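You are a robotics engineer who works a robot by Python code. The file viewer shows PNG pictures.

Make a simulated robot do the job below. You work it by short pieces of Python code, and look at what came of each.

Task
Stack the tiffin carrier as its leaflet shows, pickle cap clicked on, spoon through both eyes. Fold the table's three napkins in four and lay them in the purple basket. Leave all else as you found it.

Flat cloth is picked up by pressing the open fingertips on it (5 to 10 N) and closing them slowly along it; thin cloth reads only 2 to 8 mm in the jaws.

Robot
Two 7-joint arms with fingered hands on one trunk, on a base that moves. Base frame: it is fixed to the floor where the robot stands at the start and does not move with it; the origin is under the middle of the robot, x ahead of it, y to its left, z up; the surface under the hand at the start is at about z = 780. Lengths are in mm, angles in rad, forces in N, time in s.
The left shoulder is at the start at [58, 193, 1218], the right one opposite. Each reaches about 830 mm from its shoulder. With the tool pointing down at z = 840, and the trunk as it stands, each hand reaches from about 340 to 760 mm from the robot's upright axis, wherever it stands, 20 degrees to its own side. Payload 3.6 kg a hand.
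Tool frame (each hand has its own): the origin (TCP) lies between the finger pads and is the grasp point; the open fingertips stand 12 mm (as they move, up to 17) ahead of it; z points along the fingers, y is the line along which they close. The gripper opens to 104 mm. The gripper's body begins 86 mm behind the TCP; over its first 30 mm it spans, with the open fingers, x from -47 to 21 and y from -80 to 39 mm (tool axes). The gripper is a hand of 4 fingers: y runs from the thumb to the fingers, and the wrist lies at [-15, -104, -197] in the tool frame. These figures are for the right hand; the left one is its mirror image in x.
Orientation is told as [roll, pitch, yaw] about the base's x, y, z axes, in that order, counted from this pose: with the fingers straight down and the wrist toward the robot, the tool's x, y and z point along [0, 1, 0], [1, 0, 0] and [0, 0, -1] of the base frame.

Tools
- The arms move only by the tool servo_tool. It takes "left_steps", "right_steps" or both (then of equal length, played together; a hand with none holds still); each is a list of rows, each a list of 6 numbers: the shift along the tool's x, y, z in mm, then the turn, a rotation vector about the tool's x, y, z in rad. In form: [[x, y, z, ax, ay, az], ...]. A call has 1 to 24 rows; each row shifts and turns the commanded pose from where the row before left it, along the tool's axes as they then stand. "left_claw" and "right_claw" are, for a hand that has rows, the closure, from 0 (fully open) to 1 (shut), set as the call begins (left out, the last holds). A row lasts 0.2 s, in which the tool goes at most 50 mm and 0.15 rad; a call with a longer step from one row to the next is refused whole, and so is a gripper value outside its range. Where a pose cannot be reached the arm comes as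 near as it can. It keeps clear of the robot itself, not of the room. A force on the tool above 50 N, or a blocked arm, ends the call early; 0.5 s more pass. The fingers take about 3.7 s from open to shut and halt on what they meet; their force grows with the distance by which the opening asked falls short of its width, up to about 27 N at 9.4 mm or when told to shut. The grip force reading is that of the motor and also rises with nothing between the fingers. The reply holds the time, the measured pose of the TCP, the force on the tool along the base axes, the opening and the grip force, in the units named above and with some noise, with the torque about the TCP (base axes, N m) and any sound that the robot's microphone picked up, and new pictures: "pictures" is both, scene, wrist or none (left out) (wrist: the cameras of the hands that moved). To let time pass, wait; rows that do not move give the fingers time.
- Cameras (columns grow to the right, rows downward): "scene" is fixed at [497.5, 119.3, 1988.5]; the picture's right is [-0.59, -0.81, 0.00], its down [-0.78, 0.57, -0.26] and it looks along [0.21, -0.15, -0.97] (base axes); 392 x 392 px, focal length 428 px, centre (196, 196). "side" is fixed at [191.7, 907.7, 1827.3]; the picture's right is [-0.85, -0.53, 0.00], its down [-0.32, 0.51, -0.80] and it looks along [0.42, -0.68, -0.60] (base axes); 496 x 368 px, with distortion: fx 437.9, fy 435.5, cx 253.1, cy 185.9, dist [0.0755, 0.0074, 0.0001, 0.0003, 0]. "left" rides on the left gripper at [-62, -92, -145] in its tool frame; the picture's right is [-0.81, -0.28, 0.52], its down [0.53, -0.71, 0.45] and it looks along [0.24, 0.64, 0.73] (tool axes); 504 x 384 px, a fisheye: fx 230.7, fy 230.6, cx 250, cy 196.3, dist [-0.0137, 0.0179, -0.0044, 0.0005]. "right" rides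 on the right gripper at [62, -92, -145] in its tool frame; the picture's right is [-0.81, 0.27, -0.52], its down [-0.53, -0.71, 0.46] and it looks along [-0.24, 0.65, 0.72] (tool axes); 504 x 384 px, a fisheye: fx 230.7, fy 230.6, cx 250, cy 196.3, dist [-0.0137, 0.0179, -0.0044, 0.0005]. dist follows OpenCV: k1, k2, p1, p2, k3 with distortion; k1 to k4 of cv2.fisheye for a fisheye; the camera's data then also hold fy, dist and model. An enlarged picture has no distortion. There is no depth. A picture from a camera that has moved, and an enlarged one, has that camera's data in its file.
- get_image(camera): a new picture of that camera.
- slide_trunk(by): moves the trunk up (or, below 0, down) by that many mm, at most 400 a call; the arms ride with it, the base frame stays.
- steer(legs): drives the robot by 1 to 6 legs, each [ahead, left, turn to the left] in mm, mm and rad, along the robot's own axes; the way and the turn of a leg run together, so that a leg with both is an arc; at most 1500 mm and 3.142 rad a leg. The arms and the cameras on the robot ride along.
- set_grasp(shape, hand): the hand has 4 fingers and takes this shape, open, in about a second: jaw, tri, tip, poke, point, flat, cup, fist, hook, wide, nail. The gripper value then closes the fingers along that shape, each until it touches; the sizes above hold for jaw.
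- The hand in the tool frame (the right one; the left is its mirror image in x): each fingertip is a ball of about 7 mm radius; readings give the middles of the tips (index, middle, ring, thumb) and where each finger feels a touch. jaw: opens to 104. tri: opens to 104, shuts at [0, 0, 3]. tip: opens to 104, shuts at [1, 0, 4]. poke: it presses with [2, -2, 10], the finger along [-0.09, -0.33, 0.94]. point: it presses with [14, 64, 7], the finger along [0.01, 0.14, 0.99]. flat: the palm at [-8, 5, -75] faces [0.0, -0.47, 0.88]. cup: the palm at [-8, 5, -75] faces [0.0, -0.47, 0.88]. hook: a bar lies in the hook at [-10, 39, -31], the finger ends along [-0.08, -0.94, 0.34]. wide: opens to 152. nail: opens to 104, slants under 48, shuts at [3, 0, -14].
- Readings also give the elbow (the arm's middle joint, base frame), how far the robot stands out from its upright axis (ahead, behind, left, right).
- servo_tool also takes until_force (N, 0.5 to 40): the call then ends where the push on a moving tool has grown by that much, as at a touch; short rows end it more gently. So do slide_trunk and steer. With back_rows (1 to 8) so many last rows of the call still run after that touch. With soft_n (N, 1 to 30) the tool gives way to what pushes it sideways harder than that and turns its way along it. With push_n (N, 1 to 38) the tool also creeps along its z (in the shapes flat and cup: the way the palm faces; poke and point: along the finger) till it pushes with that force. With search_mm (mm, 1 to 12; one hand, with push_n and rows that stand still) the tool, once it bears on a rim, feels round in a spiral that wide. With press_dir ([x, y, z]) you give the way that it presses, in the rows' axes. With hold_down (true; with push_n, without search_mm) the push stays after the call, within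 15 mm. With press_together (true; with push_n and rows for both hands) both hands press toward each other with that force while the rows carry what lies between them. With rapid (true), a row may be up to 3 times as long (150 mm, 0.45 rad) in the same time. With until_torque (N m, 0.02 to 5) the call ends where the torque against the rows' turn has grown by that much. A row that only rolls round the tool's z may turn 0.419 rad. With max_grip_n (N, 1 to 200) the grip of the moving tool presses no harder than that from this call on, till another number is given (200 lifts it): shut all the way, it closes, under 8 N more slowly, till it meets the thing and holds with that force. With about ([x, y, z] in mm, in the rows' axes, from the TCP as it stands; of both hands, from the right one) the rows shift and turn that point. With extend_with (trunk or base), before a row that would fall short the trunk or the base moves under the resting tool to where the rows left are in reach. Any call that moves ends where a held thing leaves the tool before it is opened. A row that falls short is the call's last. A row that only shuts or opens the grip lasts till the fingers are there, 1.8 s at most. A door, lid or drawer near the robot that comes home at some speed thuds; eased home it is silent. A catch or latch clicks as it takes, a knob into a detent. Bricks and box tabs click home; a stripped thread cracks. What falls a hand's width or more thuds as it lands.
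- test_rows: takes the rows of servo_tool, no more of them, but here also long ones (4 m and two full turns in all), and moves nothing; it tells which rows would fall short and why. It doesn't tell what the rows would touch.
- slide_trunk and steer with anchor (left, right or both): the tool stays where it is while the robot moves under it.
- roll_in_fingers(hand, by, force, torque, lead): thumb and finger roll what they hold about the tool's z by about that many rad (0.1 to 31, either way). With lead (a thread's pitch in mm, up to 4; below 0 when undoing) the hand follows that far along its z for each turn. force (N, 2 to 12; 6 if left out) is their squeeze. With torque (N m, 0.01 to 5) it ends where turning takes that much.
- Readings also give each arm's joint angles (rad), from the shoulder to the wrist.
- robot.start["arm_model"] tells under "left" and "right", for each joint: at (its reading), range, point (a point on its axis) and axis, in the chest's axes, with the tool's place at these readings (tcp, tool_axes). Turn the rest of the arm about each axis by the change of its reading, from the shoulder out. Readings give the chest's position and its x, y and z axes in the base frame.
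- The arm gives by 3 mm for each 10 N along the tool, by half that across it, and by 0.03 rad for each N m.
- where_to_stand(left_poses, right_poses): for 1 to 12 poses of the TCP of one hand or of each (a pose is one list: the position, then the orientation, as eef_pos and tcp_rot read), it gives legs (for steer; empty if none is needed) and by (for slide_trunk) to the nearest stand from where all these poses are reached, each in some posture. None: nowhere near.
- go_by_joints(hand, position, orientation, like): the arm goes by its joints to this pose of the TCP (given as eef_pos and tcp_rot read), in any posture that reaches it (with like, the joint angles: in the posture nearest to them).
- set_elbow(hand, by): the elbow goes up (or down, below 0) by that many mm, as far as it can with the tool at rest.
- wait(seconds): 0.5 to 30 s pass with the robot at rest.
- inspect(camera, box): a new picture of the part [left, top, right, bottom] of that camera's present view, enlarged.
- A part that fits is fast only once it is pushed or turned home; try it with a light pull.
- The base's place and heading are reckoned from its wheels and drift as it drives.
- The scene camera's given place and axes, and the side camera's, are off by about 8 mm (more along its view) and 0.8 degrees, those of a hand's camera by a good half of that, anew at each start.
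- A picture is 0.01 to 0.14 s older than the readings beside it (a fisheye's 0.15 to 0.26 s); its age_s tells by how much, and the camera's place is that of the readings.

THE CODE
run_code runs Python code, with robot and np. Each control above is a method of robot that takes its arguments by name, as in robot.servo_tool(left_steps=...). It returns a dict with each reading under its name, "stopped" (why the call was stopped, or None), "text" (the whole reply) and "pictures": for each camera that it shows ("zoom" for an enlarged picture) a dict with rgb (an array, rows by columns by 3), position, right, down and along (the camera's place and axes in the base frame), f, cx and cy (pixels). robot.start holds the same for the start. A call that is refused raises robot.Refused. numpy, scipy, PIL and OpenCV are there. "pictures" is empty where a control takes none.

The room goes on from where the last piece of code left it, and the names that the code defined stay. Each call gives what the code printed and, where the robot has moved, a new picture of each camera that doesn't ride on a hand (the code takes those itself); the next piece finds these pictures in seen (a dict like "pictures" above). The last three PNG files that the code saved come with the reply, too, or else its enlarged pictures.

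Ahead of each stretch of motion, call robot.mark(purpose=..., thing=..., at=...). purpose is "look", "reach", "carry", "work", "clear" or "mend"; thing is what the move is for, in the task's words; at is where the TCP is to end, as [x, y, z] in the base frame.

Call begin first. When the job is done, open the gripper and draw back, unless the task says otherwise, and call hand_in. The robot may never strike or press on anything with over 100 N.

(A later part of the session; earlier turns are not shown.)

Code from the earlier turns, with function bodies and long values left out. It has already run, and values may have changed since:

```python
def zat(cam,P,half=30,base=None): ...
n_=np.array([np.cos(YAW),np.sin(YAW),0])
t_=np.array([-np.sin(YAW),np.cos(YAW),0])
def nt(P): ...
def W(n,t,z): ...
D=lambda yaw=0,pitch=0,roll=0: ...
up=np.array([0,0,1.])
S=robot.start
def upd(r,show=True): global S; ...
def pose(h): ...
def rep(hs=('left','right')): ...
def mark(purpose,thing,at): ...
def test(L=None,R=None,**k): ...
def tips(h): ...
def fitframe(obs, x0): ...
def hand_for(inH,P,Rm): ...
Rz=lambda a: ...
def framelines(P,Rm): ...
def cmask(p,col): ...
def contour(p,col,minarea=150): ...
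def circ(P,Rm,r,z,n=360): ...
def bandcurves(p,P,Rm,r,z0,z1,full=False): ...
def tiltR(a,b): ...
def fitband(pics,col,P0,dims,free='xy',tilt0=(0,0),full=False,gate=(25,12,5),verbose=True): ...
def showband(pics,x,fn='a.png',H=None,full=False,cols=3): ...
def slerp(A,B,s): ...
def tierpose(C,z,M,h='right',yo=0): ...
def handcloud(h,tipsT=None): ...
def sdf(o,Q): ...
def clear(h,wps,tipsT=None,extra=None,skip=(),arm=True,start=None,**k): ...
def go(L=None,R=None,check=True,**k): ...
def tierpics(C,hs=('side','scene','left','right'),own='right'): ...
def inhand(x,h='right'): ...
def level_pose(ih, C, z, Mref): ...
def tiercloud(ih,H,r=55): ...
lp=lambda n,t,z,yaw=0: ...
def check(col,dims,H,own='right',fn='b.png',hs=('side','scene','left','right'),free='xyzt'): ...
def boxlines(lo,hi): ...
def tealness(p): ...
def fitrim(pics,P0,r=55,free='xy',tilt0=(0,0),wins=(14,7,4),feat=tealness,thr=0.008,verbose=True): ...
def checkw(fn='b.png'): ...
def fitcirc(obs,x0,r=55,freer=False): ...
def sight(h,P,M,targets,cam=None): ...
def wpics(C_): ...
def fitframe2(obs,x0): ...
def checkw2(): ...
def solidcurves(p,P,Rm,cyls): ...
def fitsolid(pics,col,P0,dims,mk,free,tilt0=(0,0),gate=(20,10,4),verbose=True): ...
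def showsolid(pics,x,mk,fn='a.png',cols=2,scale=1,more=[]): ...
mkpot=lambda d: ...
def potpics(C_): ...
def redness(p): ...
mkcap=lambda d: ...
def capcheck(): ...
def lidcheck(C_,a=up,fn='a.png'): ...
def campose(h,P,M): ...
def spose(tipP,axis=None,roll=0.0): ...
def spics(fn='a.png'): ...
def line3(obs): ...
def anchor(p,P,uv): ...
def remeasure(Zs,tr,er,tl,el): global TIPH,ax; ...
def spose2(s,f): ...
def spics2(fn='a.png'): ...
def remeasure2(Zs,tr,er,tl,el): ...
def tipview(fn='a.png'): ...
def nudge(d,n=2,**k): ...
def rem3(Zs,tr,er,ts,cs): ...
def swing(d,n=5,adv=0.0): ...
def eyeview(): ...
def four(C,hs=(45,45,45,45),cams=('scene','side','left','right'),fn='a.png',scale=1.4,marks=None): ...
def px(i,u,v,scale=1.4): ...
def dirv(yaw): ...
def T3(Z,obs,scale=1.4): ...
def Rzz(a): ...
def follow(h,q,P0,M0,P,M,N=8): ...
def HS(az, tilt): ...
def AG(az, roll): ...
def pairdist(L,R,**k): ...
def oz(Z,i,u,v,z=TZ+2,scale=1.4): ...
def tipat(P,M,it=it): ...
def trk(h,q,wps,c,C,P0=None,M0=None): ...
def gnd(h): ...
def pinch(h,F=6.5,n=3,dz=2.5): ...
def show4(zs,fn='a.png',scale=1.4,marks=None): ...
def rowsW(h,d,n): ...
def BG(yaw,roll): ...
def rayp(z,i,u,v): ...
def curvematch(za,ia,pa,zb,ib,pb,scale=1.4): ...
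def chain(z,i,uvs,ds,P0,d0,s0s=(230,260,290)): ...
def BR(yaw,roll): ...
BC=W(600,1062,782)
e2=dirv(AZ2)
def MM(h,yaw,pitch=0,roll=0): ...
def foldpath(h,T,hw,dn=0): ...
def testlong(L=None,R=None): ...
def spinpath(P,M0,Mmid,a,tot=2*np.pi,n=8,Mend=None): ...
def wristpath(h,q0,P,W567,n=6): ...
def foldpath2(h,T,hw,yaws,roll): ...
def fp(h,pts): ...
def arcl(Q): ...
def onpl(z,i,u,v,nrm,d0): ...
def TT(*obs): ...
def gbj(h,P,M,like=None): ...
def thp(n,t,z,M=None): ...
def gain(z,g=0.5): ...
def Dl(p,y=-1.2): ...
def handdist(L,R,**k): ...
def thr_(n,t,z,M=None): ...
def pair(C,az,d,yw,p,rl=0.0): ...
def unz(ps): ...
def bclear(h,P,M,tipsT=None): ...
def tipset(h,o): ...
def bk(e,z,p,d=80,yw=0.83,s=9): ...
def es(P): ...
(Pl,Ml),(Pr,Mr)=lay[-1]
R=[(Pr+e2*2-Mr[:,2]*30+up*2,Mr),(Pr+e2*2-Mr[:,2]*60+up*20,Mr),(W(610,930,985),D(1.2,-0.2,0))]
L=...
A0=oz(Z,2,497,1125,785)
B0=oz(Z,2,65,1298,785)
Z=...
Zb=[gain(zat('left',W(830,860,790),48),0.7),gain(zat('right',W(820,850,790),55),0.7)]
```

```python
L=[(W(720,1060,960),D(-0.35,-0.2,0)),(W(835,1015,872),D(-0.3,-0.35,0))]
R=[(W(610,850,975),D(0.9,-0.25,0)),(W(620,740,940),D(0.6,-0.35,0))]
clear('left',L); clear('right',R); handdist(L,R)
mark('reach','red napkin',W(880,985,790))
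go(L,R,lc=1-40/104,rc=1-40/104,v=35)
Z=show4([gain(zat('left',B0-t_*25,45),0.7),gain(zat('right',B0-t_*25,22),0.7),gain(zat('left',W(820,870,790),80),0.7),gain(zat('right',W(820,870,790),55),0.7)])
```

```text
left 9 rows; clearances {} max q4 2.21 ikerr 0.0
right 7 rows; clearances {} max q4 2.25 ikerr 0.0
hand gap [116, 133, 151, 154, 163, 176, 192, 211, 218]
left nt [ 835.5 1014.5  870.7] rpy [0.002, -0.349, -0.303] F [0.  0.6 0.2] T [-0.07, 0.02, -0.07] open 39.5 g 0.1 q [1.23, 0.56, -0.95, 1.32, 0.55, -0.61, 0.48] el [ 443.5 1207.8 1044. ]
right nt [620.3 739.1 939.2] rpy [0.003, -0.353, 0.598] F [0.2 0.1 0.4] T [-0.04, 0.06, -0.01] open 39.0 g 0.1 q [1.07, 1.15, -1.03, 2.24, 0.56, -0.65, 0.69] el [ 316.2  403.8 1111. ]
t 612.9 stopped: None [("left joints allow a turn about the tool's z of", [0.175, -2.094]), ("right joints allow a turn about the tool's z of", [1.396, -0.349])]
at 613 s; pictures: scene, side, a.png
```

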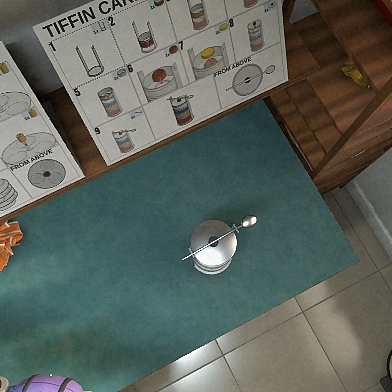

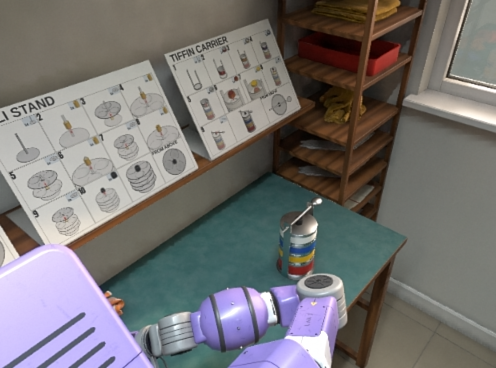

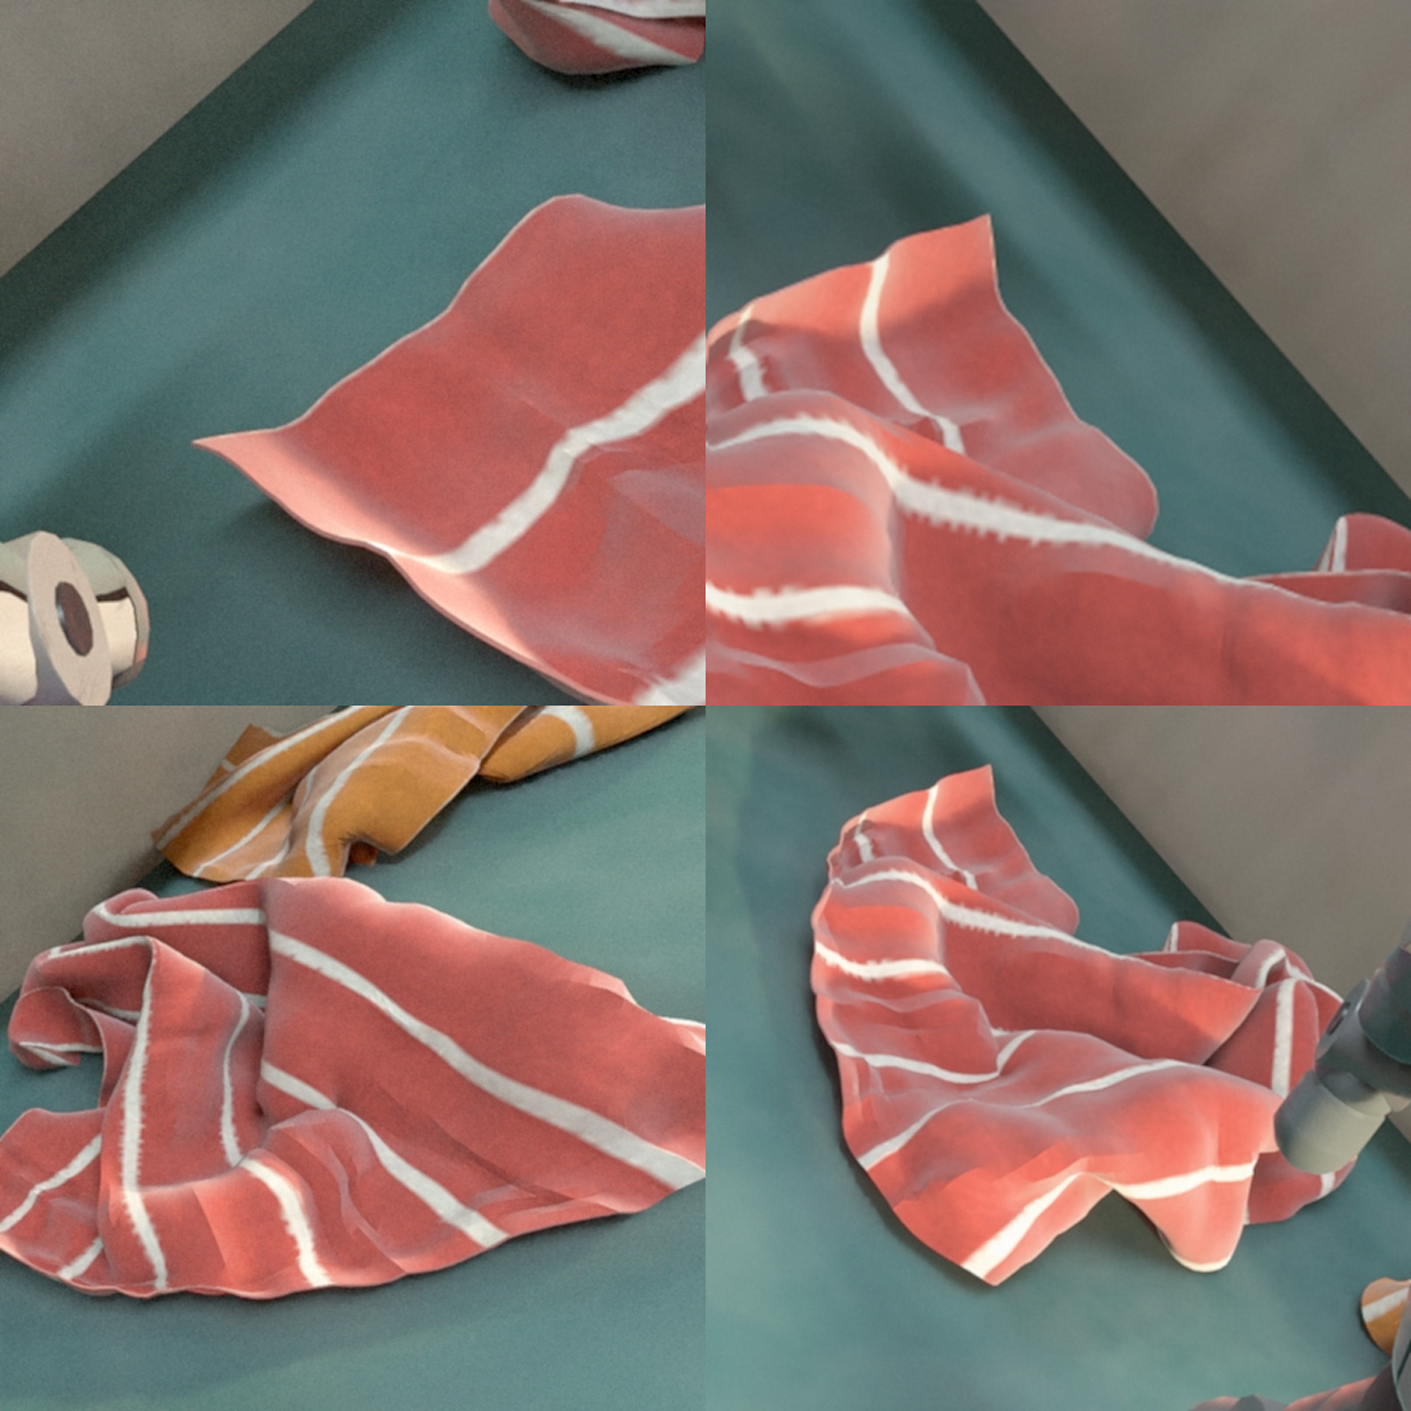

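```python
Bc=T3(Z,{0:(193,441),1:(990,214)}); T3(Z,{0:(385,548),1:(882,256)}); T3(Z,{0:(300,420),1:(1000,300)}); T3(Z,{0:(450,308),1:(1082,420)}); T3(Z,{0:(578,195),1:(1157,505)}); T3(Z,{0:(450,565),1:(868,315)}); T3(Z,{0:(560,460),1:(925,415)});T3(Z,{0:(640,700),1:(750,305)})
print(nt(oz(Z,3,997,1285,782)))
```

```text
[ 884.4 1002.2  799.7] [1.2, 1.2]
[843.6 990.7 798.2] [1.8, 1.8]
[881.8 986.8 789.9] [1.0, 1.0]
[882.8 955.3 785.5] [1.2, 1.2]
[879.1 927.9 788.7] [1.0, 1.0]
[842.5 985.2 787.8] [1.6, 1.6]
[846.2 962.9 782.4] [0.1, 0.1]
[802.9 980.3 795.9] [1.9, 1.9]
[735.7 808.2 782. ]
at 613 s; pictures: none, as the robot has not moved
```

```python
Mp=D(-0.9,0.0,0.3)
I=W(868,975,786.5); P=I-Mp@np.array([0,20,4.8])
print(nt(P),nt(P+Mp@np.array([1,-20,4])))
L=[(P+up*45,Mp),(P+up*22,Mp),(P+up*4,Mp)]
clear('left',L,tipsT=tipset('left',26),v=20,w=0.1); test(L,v=20,w=0.1)
go(L,lc=1-26/104,v=20,w=0.1); print(S['left_fingertips'])
Z=show4([gain(zat('left',I,40),0.7),gain(zat('right',I,20),0.7)])
```

```text
[854.5 989.8 791.1] [ 843.7 1006.8  787.6]
left 11 rows; clearances {'table': (3, 10, 0)} max q4 1.3 ikerr 0.0
11 rows every row is in reach
left fingertips at the last pose, as now bent (base frame): [[1017.0, 814.0, 792.0], [996.0, 838.0, 843.0], [1007.0, 847.0, 856.0], [991.0, 862.0, 793.0]]
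left nt [854.2 989.8 795.4] rpy [0.298, -0.002, -0.896] F [-0.2  0.2  0.5] T [-0.02, -0.01, 0.02] open 25.2 g 0.0 q [1.48, 0.24, -1.22, 0.6, 1.32, -0.61, -0.77] el [ 504.1 1107.8 1079. ]
t 615.5 stopped: None [("left joints allow a turn about the tool's z of", [0.0, 0.0])]
[[0.2, 19.8, 4.2], [8.6, -3.6, -46.6], [25.2, -6.6, -54.5], [0.0, -21.4, 3.2]]
at 616 s; pictures: scene, side, a.png
```

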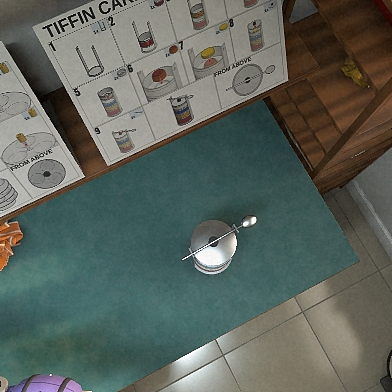

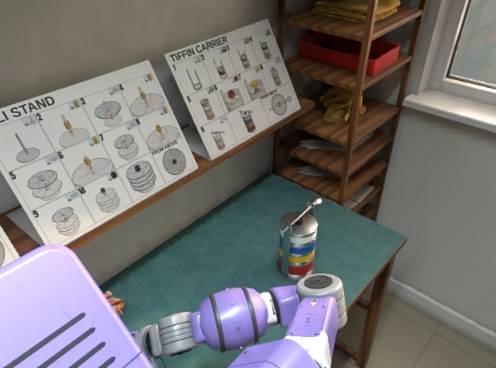

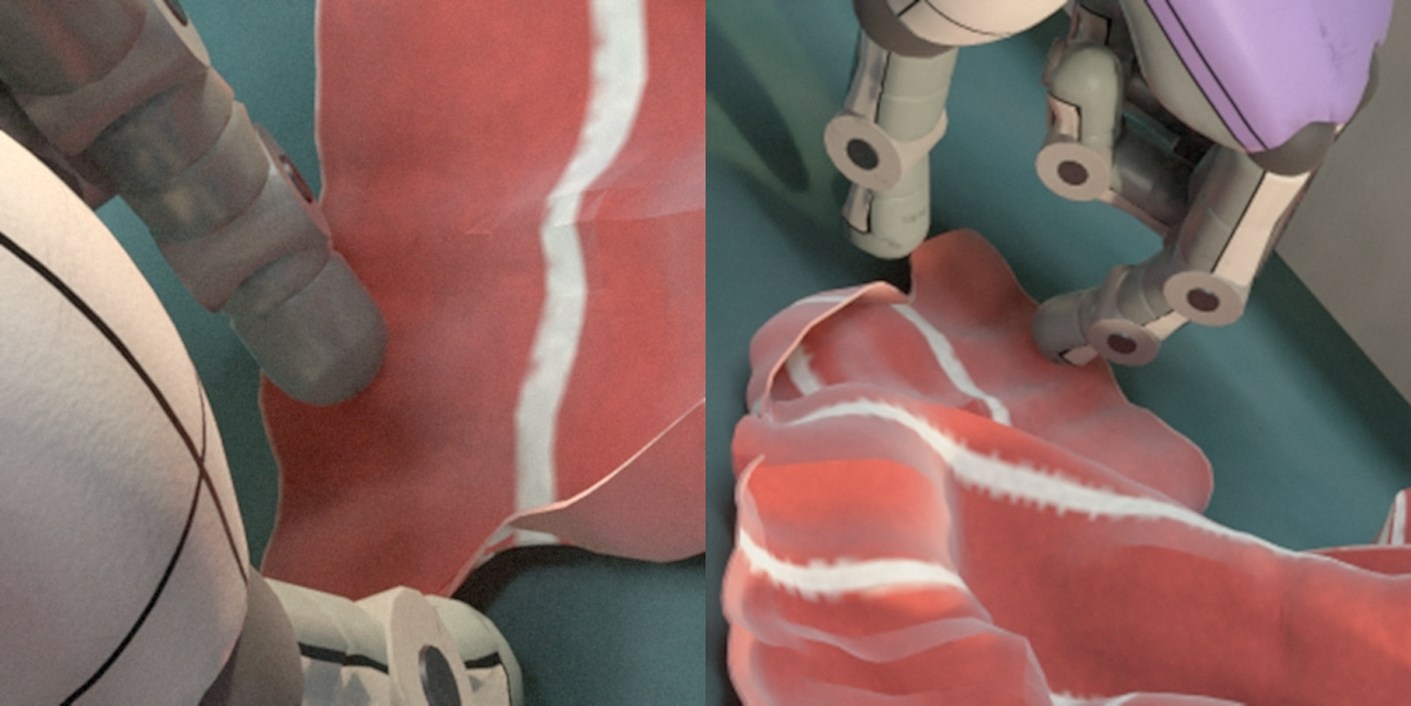

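```python
for u,v in [(318,10),(322,200),(262,385),(278,470),(262,570),(450,590),(490,550),(535,480),(560,220)]: print('L',u,v,nt(oz(Z,0,u,v,782)))
for u,v in [(1125,400),(1110,365),(1035,305),(1000,255),(965,230),(912,255),(912,300),(1000,420)]: print('R',u,v,nt(oz(Z,1,u,v,782)))
print(nt(tips('left')[0]),nt(tips('left')[3]))
```

```text
L 318 10 [889.8 933.4 782. ]
L 322 200 [882.5 957.4 782. ]
L 262 385 [887.1 979.4 782. ]
L 278 470 [881.5 988.8 782. ]
L 262 570 [881.1 999.9 782. ]
L 450 590 [851.6 998.4 782. ]
L 490 550 [847.  993.9 782. ]
L 535 480 [842.5 986.6 782. ]
L 560 220 [844.6 960.5 782. ]
R 1125 400 [883.1 965.6 782. ]
R 1110 365 [887.4 975.9 782. ]
R 1035 305 [879.9 994.4 782. ]
R 1000 255 [ 881.9 1009.7  782. ]
R 965 230 [ 877.6 1017.5  782. ]
R 912 255 [ 856.1 1009.5  782. ]
R 912 300 [845.9 996.3 782. ]
R 1000 420 [843.4 962.4 782. ]
[867.7 975.2 791.5] [ 841.6 1007.1  792.3]
at 616 s; pictures: none, as the robot has not moved
```

```python
pinch('left',F=6,n=2,dz=2.0)
Z=show4([gain(zat('left',W(856,990,790),40),0.7),gain(zat('right',W(856,990,790),16),0.7)])
```

```text
left nt [856.  989.9 792.7] rpy [0.298, 0.0, -0.894] F [-2.8 -0.1  8.5] T [0.11, 0.07, 0.07] open 26.2 g 0.0 q [1.48, 0.21, -1.2, 0.54, 1.34, -0.6, -0.83] el [ 505.6 1097.9 1080. ]
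t 616.6 stopped: None [('left_touch', [[-2.7, 21.1, 12.0], None, None, [-2.9, -25.0, 12.2]]), ("left joints allow a turn about the tool's z of", [0.0, 0.0])]
[[0.1, 20.0, 4.1], [8.6, -3.6, -46.6], [25.2, -6.6, -54.5], [0.0, -21.4, 2.4]]
left nt [856.8 988.8 792.7] rpy [0.298, -0.009, -0.898] F [-0.2 -2.3  6.8] T [-0.11, -0.04, 0.0] open 0.0 g 15.2 q [1.48, 0.21, -1.2, 0.55, 1.35, -0.6, -0.84] el [ 504.5 1098.7 1079. ]
t 619.8 stopped: None [('left_mean force', [-0.38, -2.0, 5.95]), ('right_mean force', [0.06, 0.1, 0.3]), ("left joints allow a turn about the tool's z of", [0.0, 0.0])]
[[-2.1, 3.6, 4.0], [9.7, -1.9, -58.8], [24.8, -5.0, -65.8], [3.0, -2.9, 2.6]]
at 620 s; pictures: scene, side, a.png
```

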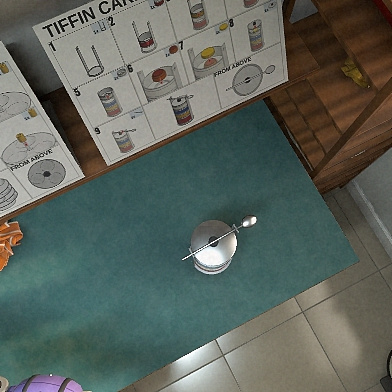

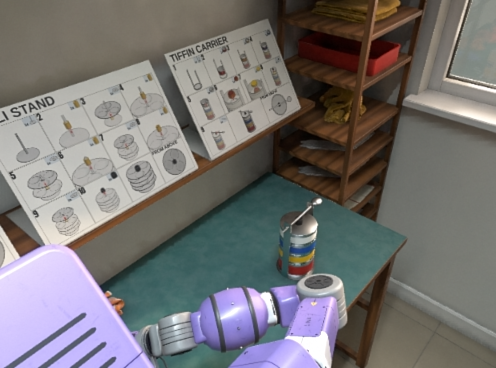

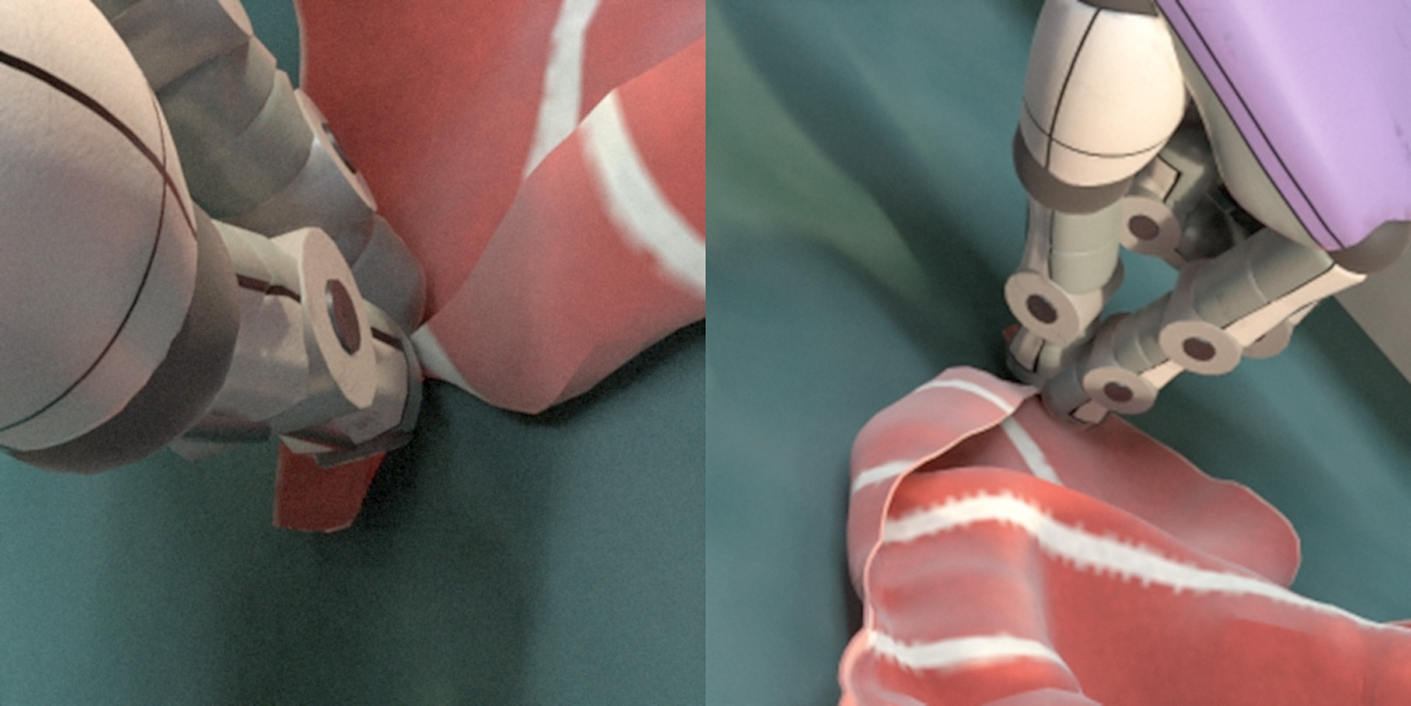

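```python
mark('work','red napkin',W(560,830,1200))
P,M=pose('left')
go([(P+up*15,Mp),(W(845,978,845),Mp)],v=12); print(S['left_fingertips'])
Z=show4([gain(zat('left',pose('left')[0],50),0.7),gain(zat('right',pose('left')[0]-up*15,22),0.7)])
```

```text
left nt [844.2 979.5 841.2] rpy [0.304, 0.009, -0.896] F [-0.3  0.1  0.3] T [-0.03, -0.03, 0.01] open 0.0 g 3.3 q [1.52, 0.36, -1.26, 0.91, 1.14, -0.71, -0.48] el [ 502.7 1144.  1093. ]
t 621.5 stopped: None [("left joints allow a turn about the tool's z of", [0.349, -1.92])]
[[-1.6, 2.3, 3.9], [8.6, -4.2, -48.5], [25.2, -7.1, -56.7], [2.2, -9.1, 3.4]]
at 622 s; pictures: scene, side, a.png
```

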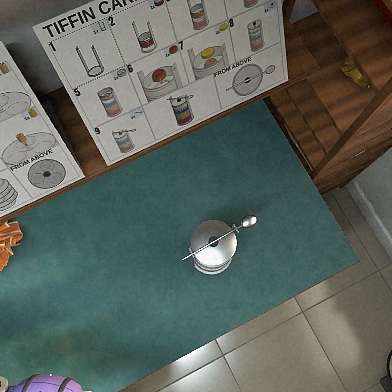

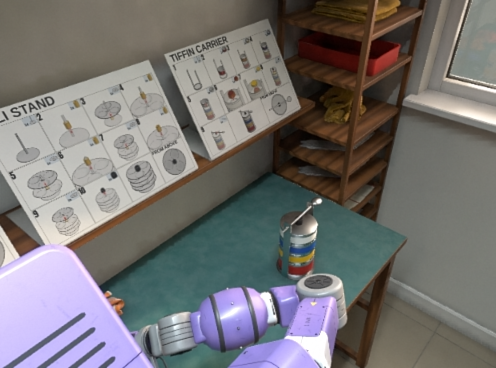

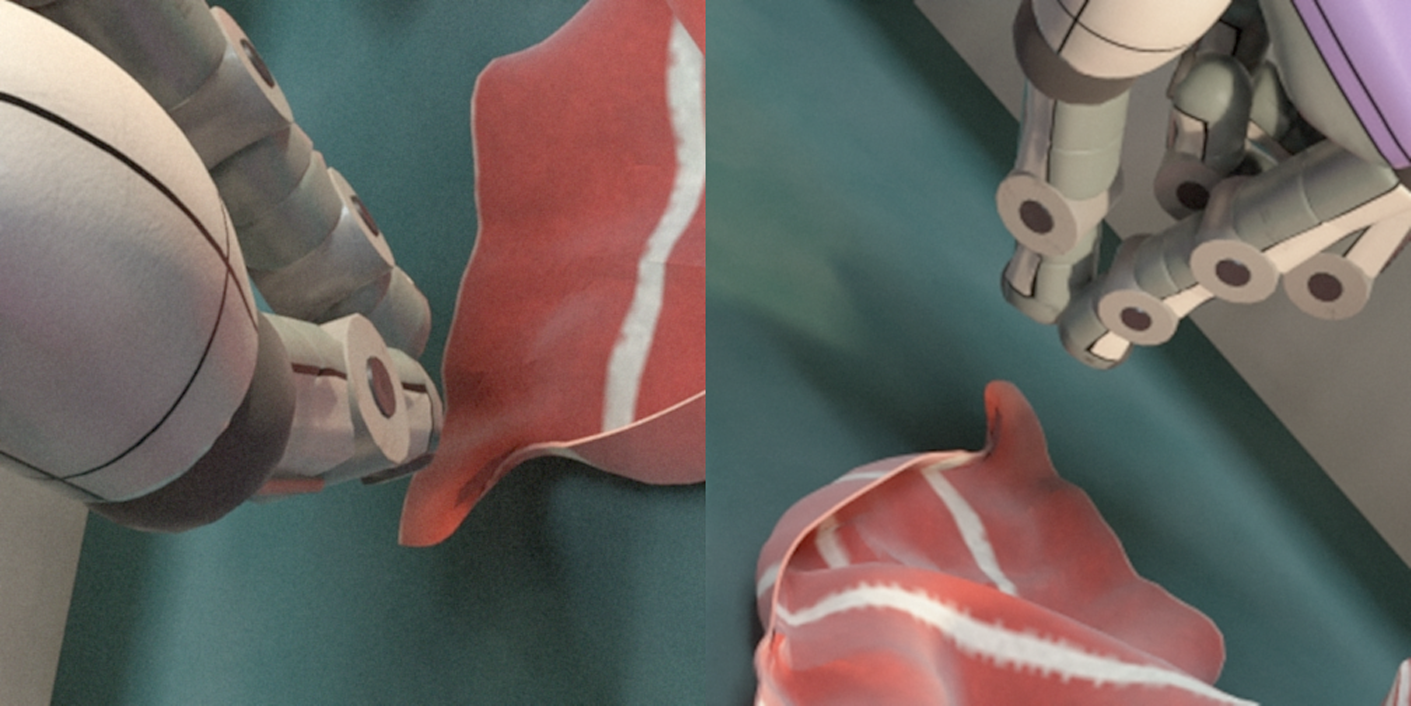

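```python
Z=show4([gain(zat('left',W(862,1000,785),50),0.7),gain(zat('right',W(862,1000,785),16),0.7)])
```

```text
at 624 s; pictures: a.png
```

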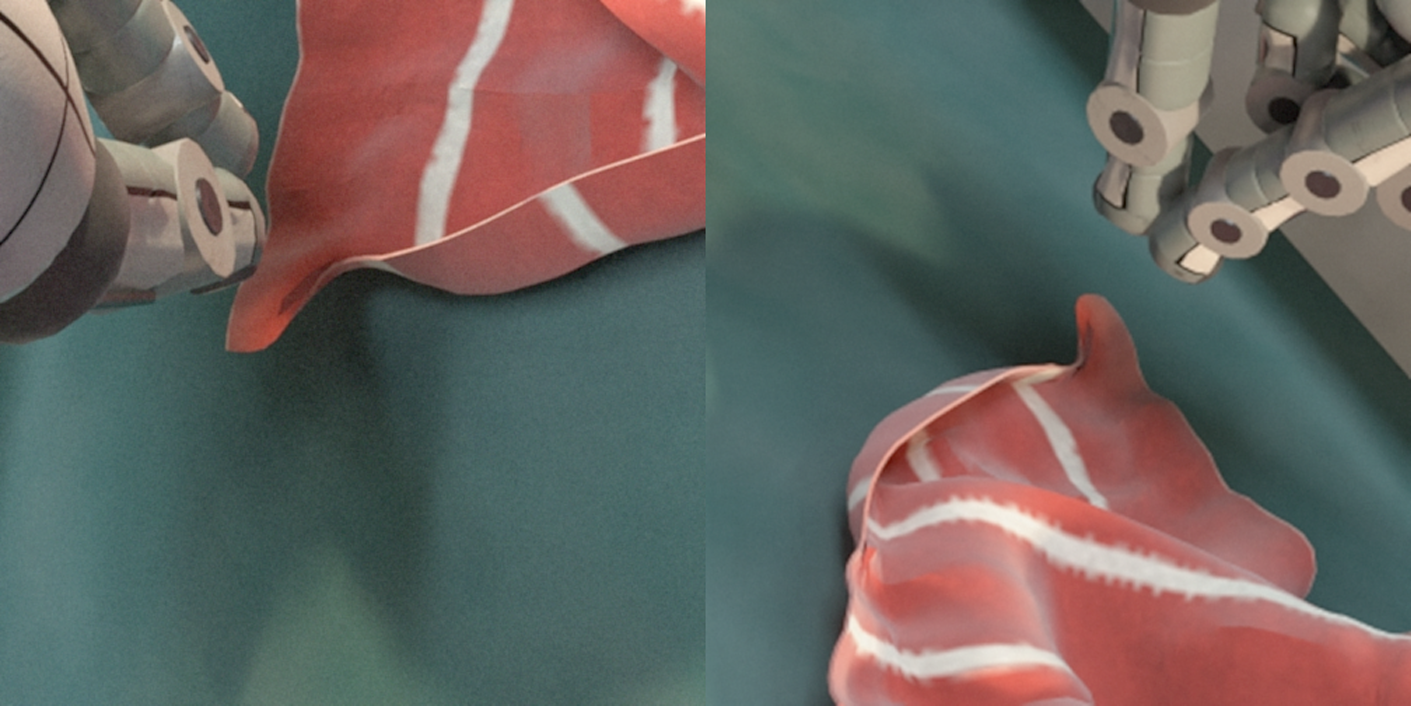

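```python
side=[(226,350),(232,305),(245,280),(268,235),(266,195),(280,120),(300,60),(298,5)]
sideR=[(1092,294),(1112,308),(1133,345),(1147,388),(1175,405),(1205,450),(1228,488),(1300,530)]
hemL=[(226,350),(265,349),(290,320),(320,280),(345,260),(385,257),(430,243),(490,218),(555,184),(640,155),(700,135)]
hemR=[(1092,294),(1078,303),(1078,340),(1075,365),(1050,366),(1005,372),(960,400),(905,438),(875,480),(865,530)]
print(curvematch(Z[0],0,side,Z[1],1,sideR)); print(curvematch(Z[0],0,hemL,Z[1],1,hemR))
T3(Z,{0:(432,215),1:(1045,410)});T3(Z,{0:(460,90),1:(1092,495)})
```

```text
(226, 350) -> (1115, 313) [ 882. 1010.  789.] 0.0
(232, 305) -> (1149, 389) [ 899. 1003.  773.] 0.0
(245, 280) -> (1151, 390) [892. 998. 778.] 0.0
(268, 235) -> (1156, 393) [880. 989. 785.] 0.0
(266, 195) -> (1180, 413) [881. 982. 786.] 0.0
(280, 120) -> (1221, 476) [885. 968. 781.] 0.0
(300, 60) -> (1238, 494) [877. 958. 787.] 0.1
(298, 5) -> (1270, 513) [876. 948. 791.] 0.1
[array([1023.4,  866.5,  788.9]), array([1038.8,  857.7,  772.8]), array([1030.9,  853.5,  777.6]), array([1018. ,  846.4,  785.3]), array([1018.1,  839.4,  786.2]), array([1020.1,  824.8,  781.3]), array([1010.3,  815.7,  786.9]), array([1007.7,  806.7,  790.7])]
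(226, 350) -> (1092, 294) [ 874. 1010.  795.] 1.9
(265, 349) -> (1086, 298) [ 867. 1007.  795.] 0.0
(290, 320) -> (1082, 300) [ 859. 1001.  800.] 0.0
(320, 280) -> (1080, 301) [848. 994. 805.] 0.0
(345, 260) -> (1078, 330) [847. 990. 801.] 0.0
(385, 257) -> (1059, 366) [846. 989. 793.] 0.0
(430, 243) -> (1036, 368) [836. 986. 796.] 0.0
(490, 218) -> (1011, 371) [823. 981. 799.] 0.1
(555, 184) -> (988, 383) [811. 975. 802.] 0.0
(640, 155) -> (952, 405) [800. 970. 801.] 0.0
(700, 135) -> (930, 421) [792. 967. 801.] 0.1
[array([1015.3,  867.6,  794.6]), array([1008. ,  866.2,  795.1]), array([998.5, 861.7, 799.5]), array([987.1, 856.1, 805.5]), array([985.9, 852.7, 801.3]), array([984.7, 851.4, 793.2]), array([974. , 849.8, 795.7]), array([960.6, 846.9, 799.4]), array([948.1, 843. , 801.9]), array([935.5, 839.8, 801.3]), array([927.4, 837.7, 800.9])]
[841.2 981.7 788.4] [0.8, 0.8]
[840.7 961.5 785.2] [1.3, 1.3]
at 624 s; pictures: none, as the robot has not moved
```

```python
Mp=D(-0.05,0.0,0.0)
P=W(858.7,979,790.5)
L=[(W(852,972,822),D(-0.2,0,0.05)),(W(858,972,801),Mp),(P+up*4,Mp)]
clear('left',L,tipsT=tipset('left',16),v=12,w=0.12)
mark('mend','red napkin',P)
go(L,lc=1-17/104,v=12,w=0.12); print(S['left_fingertips'],nt(tips('left')[0]),nt(tips('left')[3]))
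Z=show4([gain(zat('left',W(862,985,785),40),0.7),gain(zat('right',W(862,990,785),16),0.7)])
```

```text
left 11 rows; clearances {'table': (2, 10, 0)} max q4 0.9 ikerr 0.0
left nt [858.  979.  794.9] rpy [-0.007, 0.004, -0.053] F [ 0.  -0.2  0.5] T [0.03, 0.02, 0.03] open 18.2 g 0.0 q [1.48, 0.15, -1.21, 0.57, 0.76, -0.72, 0.52] el [ 507.5 1078.9 1080. ]
t 626.7 stopped: None [("left joints allow a turn about the tool's z of", [0.175, -0.524])]
[[-0.1, 17.2, 4.1], [8.9, -4.4, -46.7], [25.2, -7.1, -56.7], [-0.6, -17.3, 3.2]] [875.2 978.  790.8] [840.7 979.3 791.8]
at 627 s; pictures: scene, side, a.png
```

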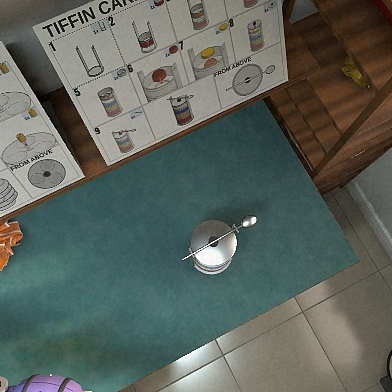

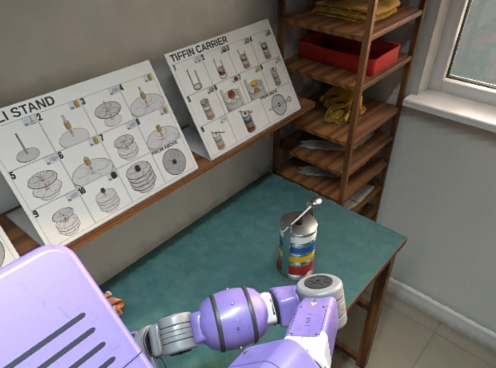

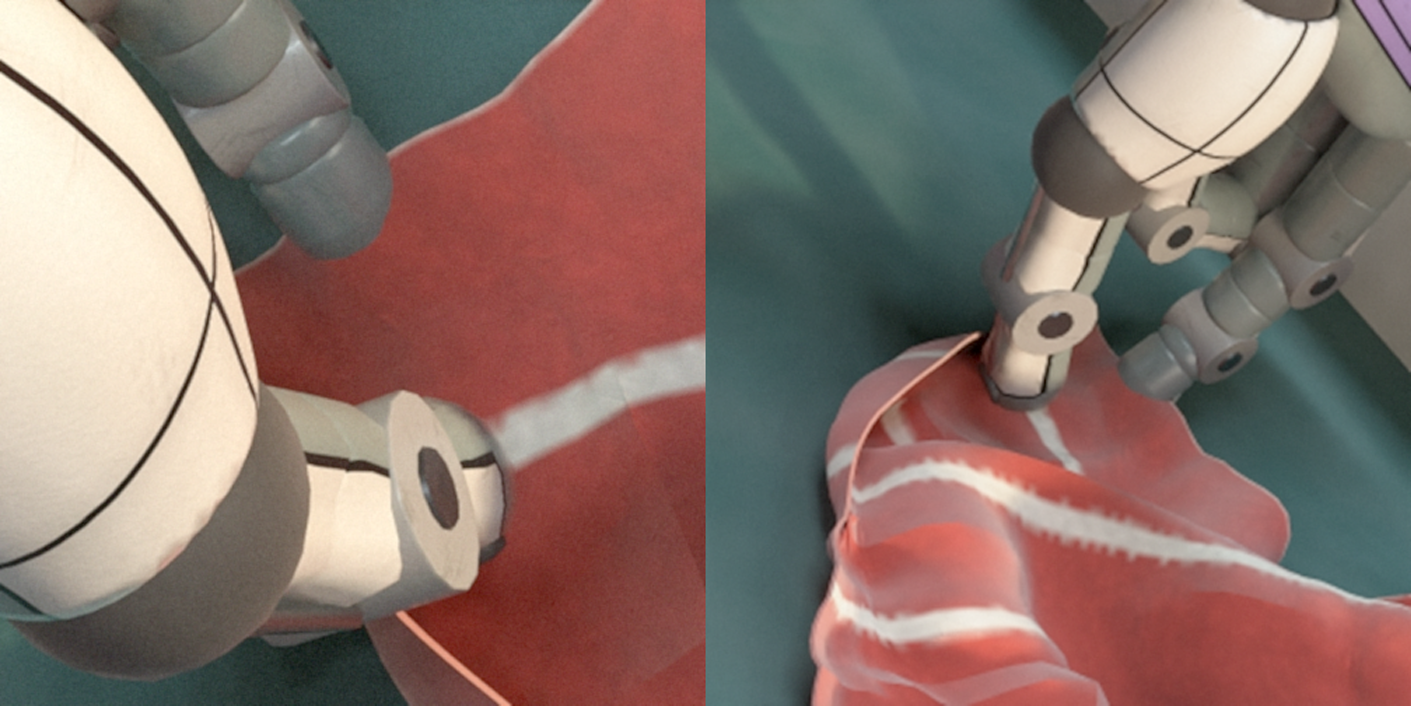

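```python
print([nt(oz(Z,0,u,v,782)) for u,v in [(280,242),(392,152),(500,97)]])
upd(robot.servo_tool(left_steps=[[0,-2,1.5,0,0,0],[0,-1.5,2.5,0,0,0],[0]*6,[0]*6],push_n=6.5),False); rep(['left']); print(S['left_fingertips'],S.get('left_touch'))
upd(robot.servo_tool(left_steps=[[0]*6]*5,left_claw=1.0,push_n=6.5,max_grip_n=20),False); rep(['left']); print(S['left_fingertips'])
Z=show4([gain(zat('left',W(862,985,785),40),0.7),gain(zat('right',W(862,990,785),16),0.7)])
```

```text
[array([880.1, 989.9, 782. ]), array([881.7, 973.5, 782. ]), array([879.6, 959.7, 782. ])]
left nt [856.8 978.9 792.2] rpy [-0.007, -0.005, -0.053] F [ 1.4 -0.1  7.1] T [-0.01, 0.02, 0.02] open 20.2 g 9.1 q [1.48, 0.16, -1.21, 0.58, 0.75, -0.71, 0.54] el [ 506.2 1080.8 1078. ]
t 628.0 stopped: None [('left_mean force', [1.35, 0.26, 8.61]), ('left_touch', [None, None, None, [-2.7, -18.4, 11.7]]), ('right_mean force', [0.11, -0.03, 0.29]), ("left joints allow a turn about the tool's z of", [0.175, -0.524])]
[[-0.1, 17.2, 4.1], [8.9, -4.4, -46.7], [25.2, -7.1, -56.7], [0.5, -15.5, 2.9]] [None, None, None, [-2.7, -18.4, 11.7]]
left nt [855.6 976.8 789.9] rpy [-0.009, -0.002, -0.056] F [ 0.2 -0.8  7.9] T [-0.12, 0.09, -0.03] open 7.2 g 20.2 q [1.48, 0.15, -1.2, 0.57, 0.75, -0.7, 0.53] el [ 505.5 1078.7 1077. ]
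t 629.5 stopped: None [('left_mean force', [-0.72, -1.79, 5.26]), ('right_mean force', [0.16, 0.05, 0.31]), ("left joints allow a turn about the tool's z of", [0.175, -0.349])]
[[-3.0, 3.9, 0.3], [7.6, -2.3, -59.0], [24.8, -4.6, -66.2], [2.3, -3.6, -0.3]]
at 630 s; pictures: scene, side, a.png
```

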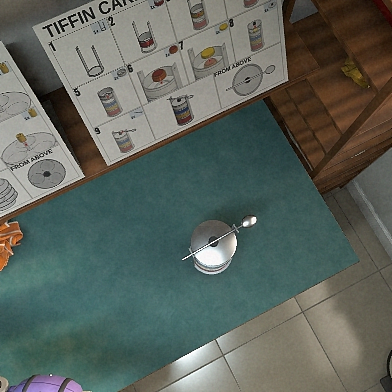

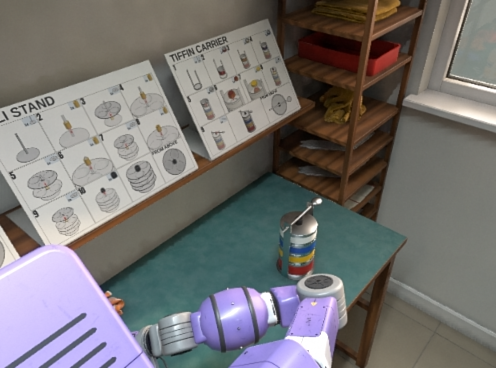

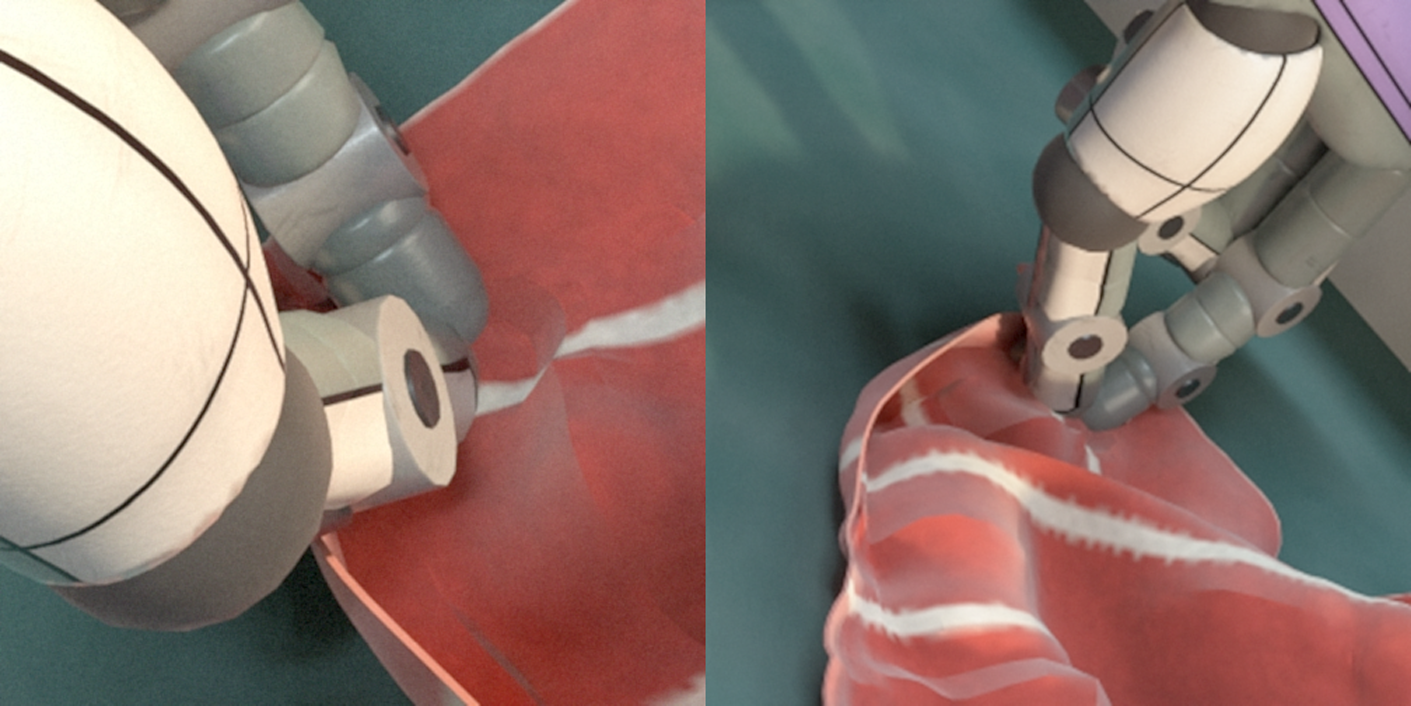

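```python
mark('work','red napkin',W(560,830,1200))
P,M=pose('left')
go([(P+up*12,Mp),(W(850,972,822),Mp)],v=10,hold=2); print(S['left_fingertips'])
Z=show4([gain(zat('left',pose('left')[0],50),0.7),gain(zat('right',pose('left')[0]-up*15,18),0.7)])
```

```text
left nt [851.5 976.5 811.4] rpy [0.003, 0.002, -0.046] F [0.  0.  0.4] T [0.0, 0.03, 0.01] open 0.0 g 3.6 q [1.48, 0.22, -1.21, 0.74, 0.69, -0.81, 0.63] el [ 505.3 1099.9 1080. ]
t 630.6 stopped: stopped in row 4 (left hand): the held thing left the tool; the commanded pose is now the measured one [("left joints allow a turn about the tool's z of", [0.349, -0.698]), ('stopped in row 4 (left hand)', 'the held thing left the tool; the commanded pose is now the measured one')]
[[-1.2, 7.4, 5.1], [8.2, -3.9, -49.6], [24.9, -7.3, -58.5], [1.4, -5.7, 3.1]]
at 631 s; pictures: scene, side, a.png
```

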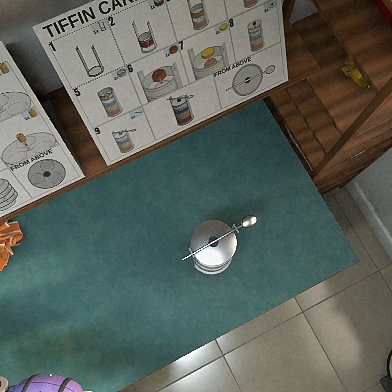

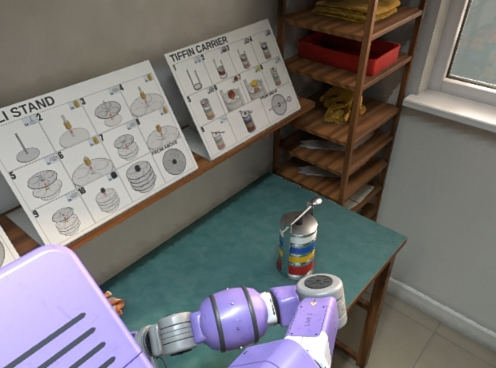

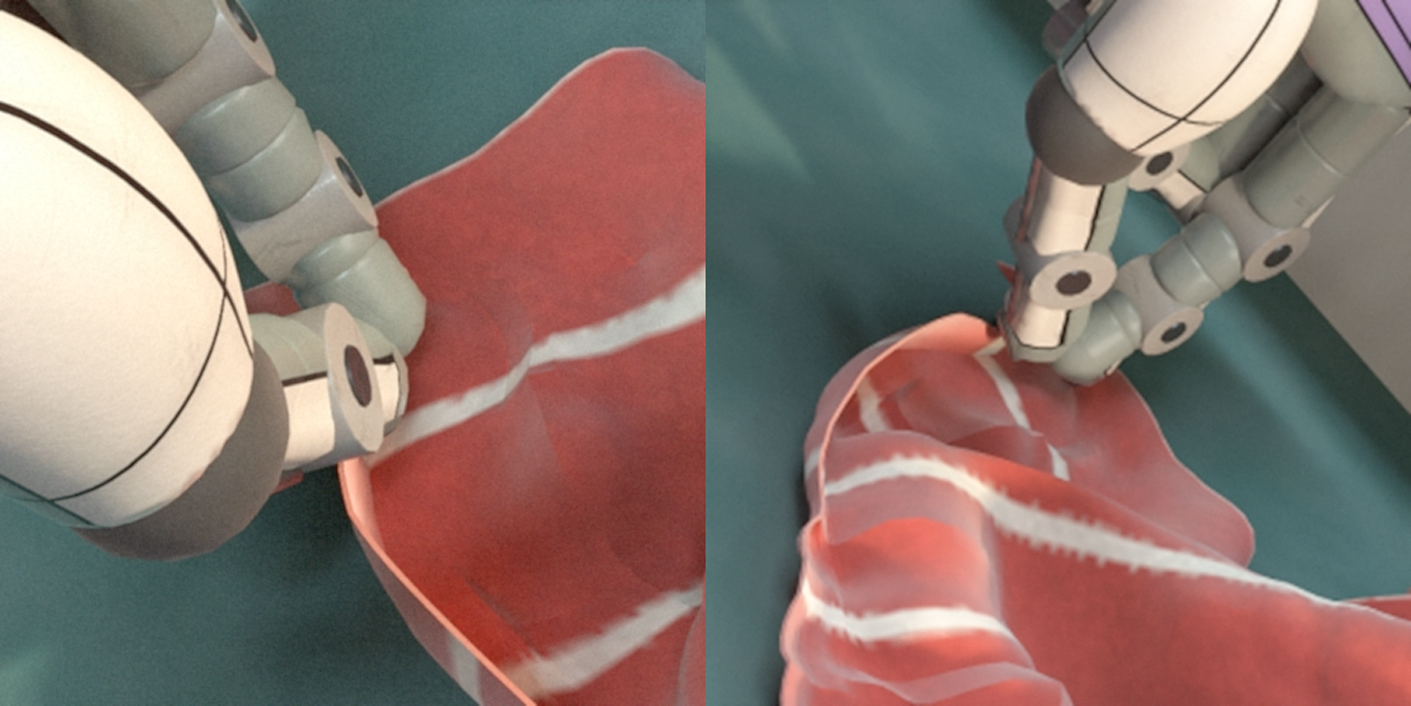

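```python
Mp=D(-1.0,0.0,0.3)
mark('mend','red napkin',W(850,995,792))
go([(W(846,985,832),D(-0.3,0,0.1)),(W(838,1008,838),Mp)],lc=1-34/104,v=15,w=0.12)
Z=show4([gain(zat('left',W(858,990,790),45),0.7),gain(zat('right',W(858,995,790),16),0.7)])
```

```text
left nt [ 837.9 1007.9  837.9] rpy [0.302, 0.0, -0.997] F [-0.6  0.1  0.3] T [-0.05, -0.07, 0.02] open 32.0 g 0.0 q [1.48, 0.42, -1.2, 0.91, 1.29, -0.73, -0.74] el [ 493.6 1163.8 1088. ]
t 633.1 stopped: None [("left joints allow a turn about the tool's z of", [0.349, -2.094])]
at 633 s; pictures: scene, side, a.png
```

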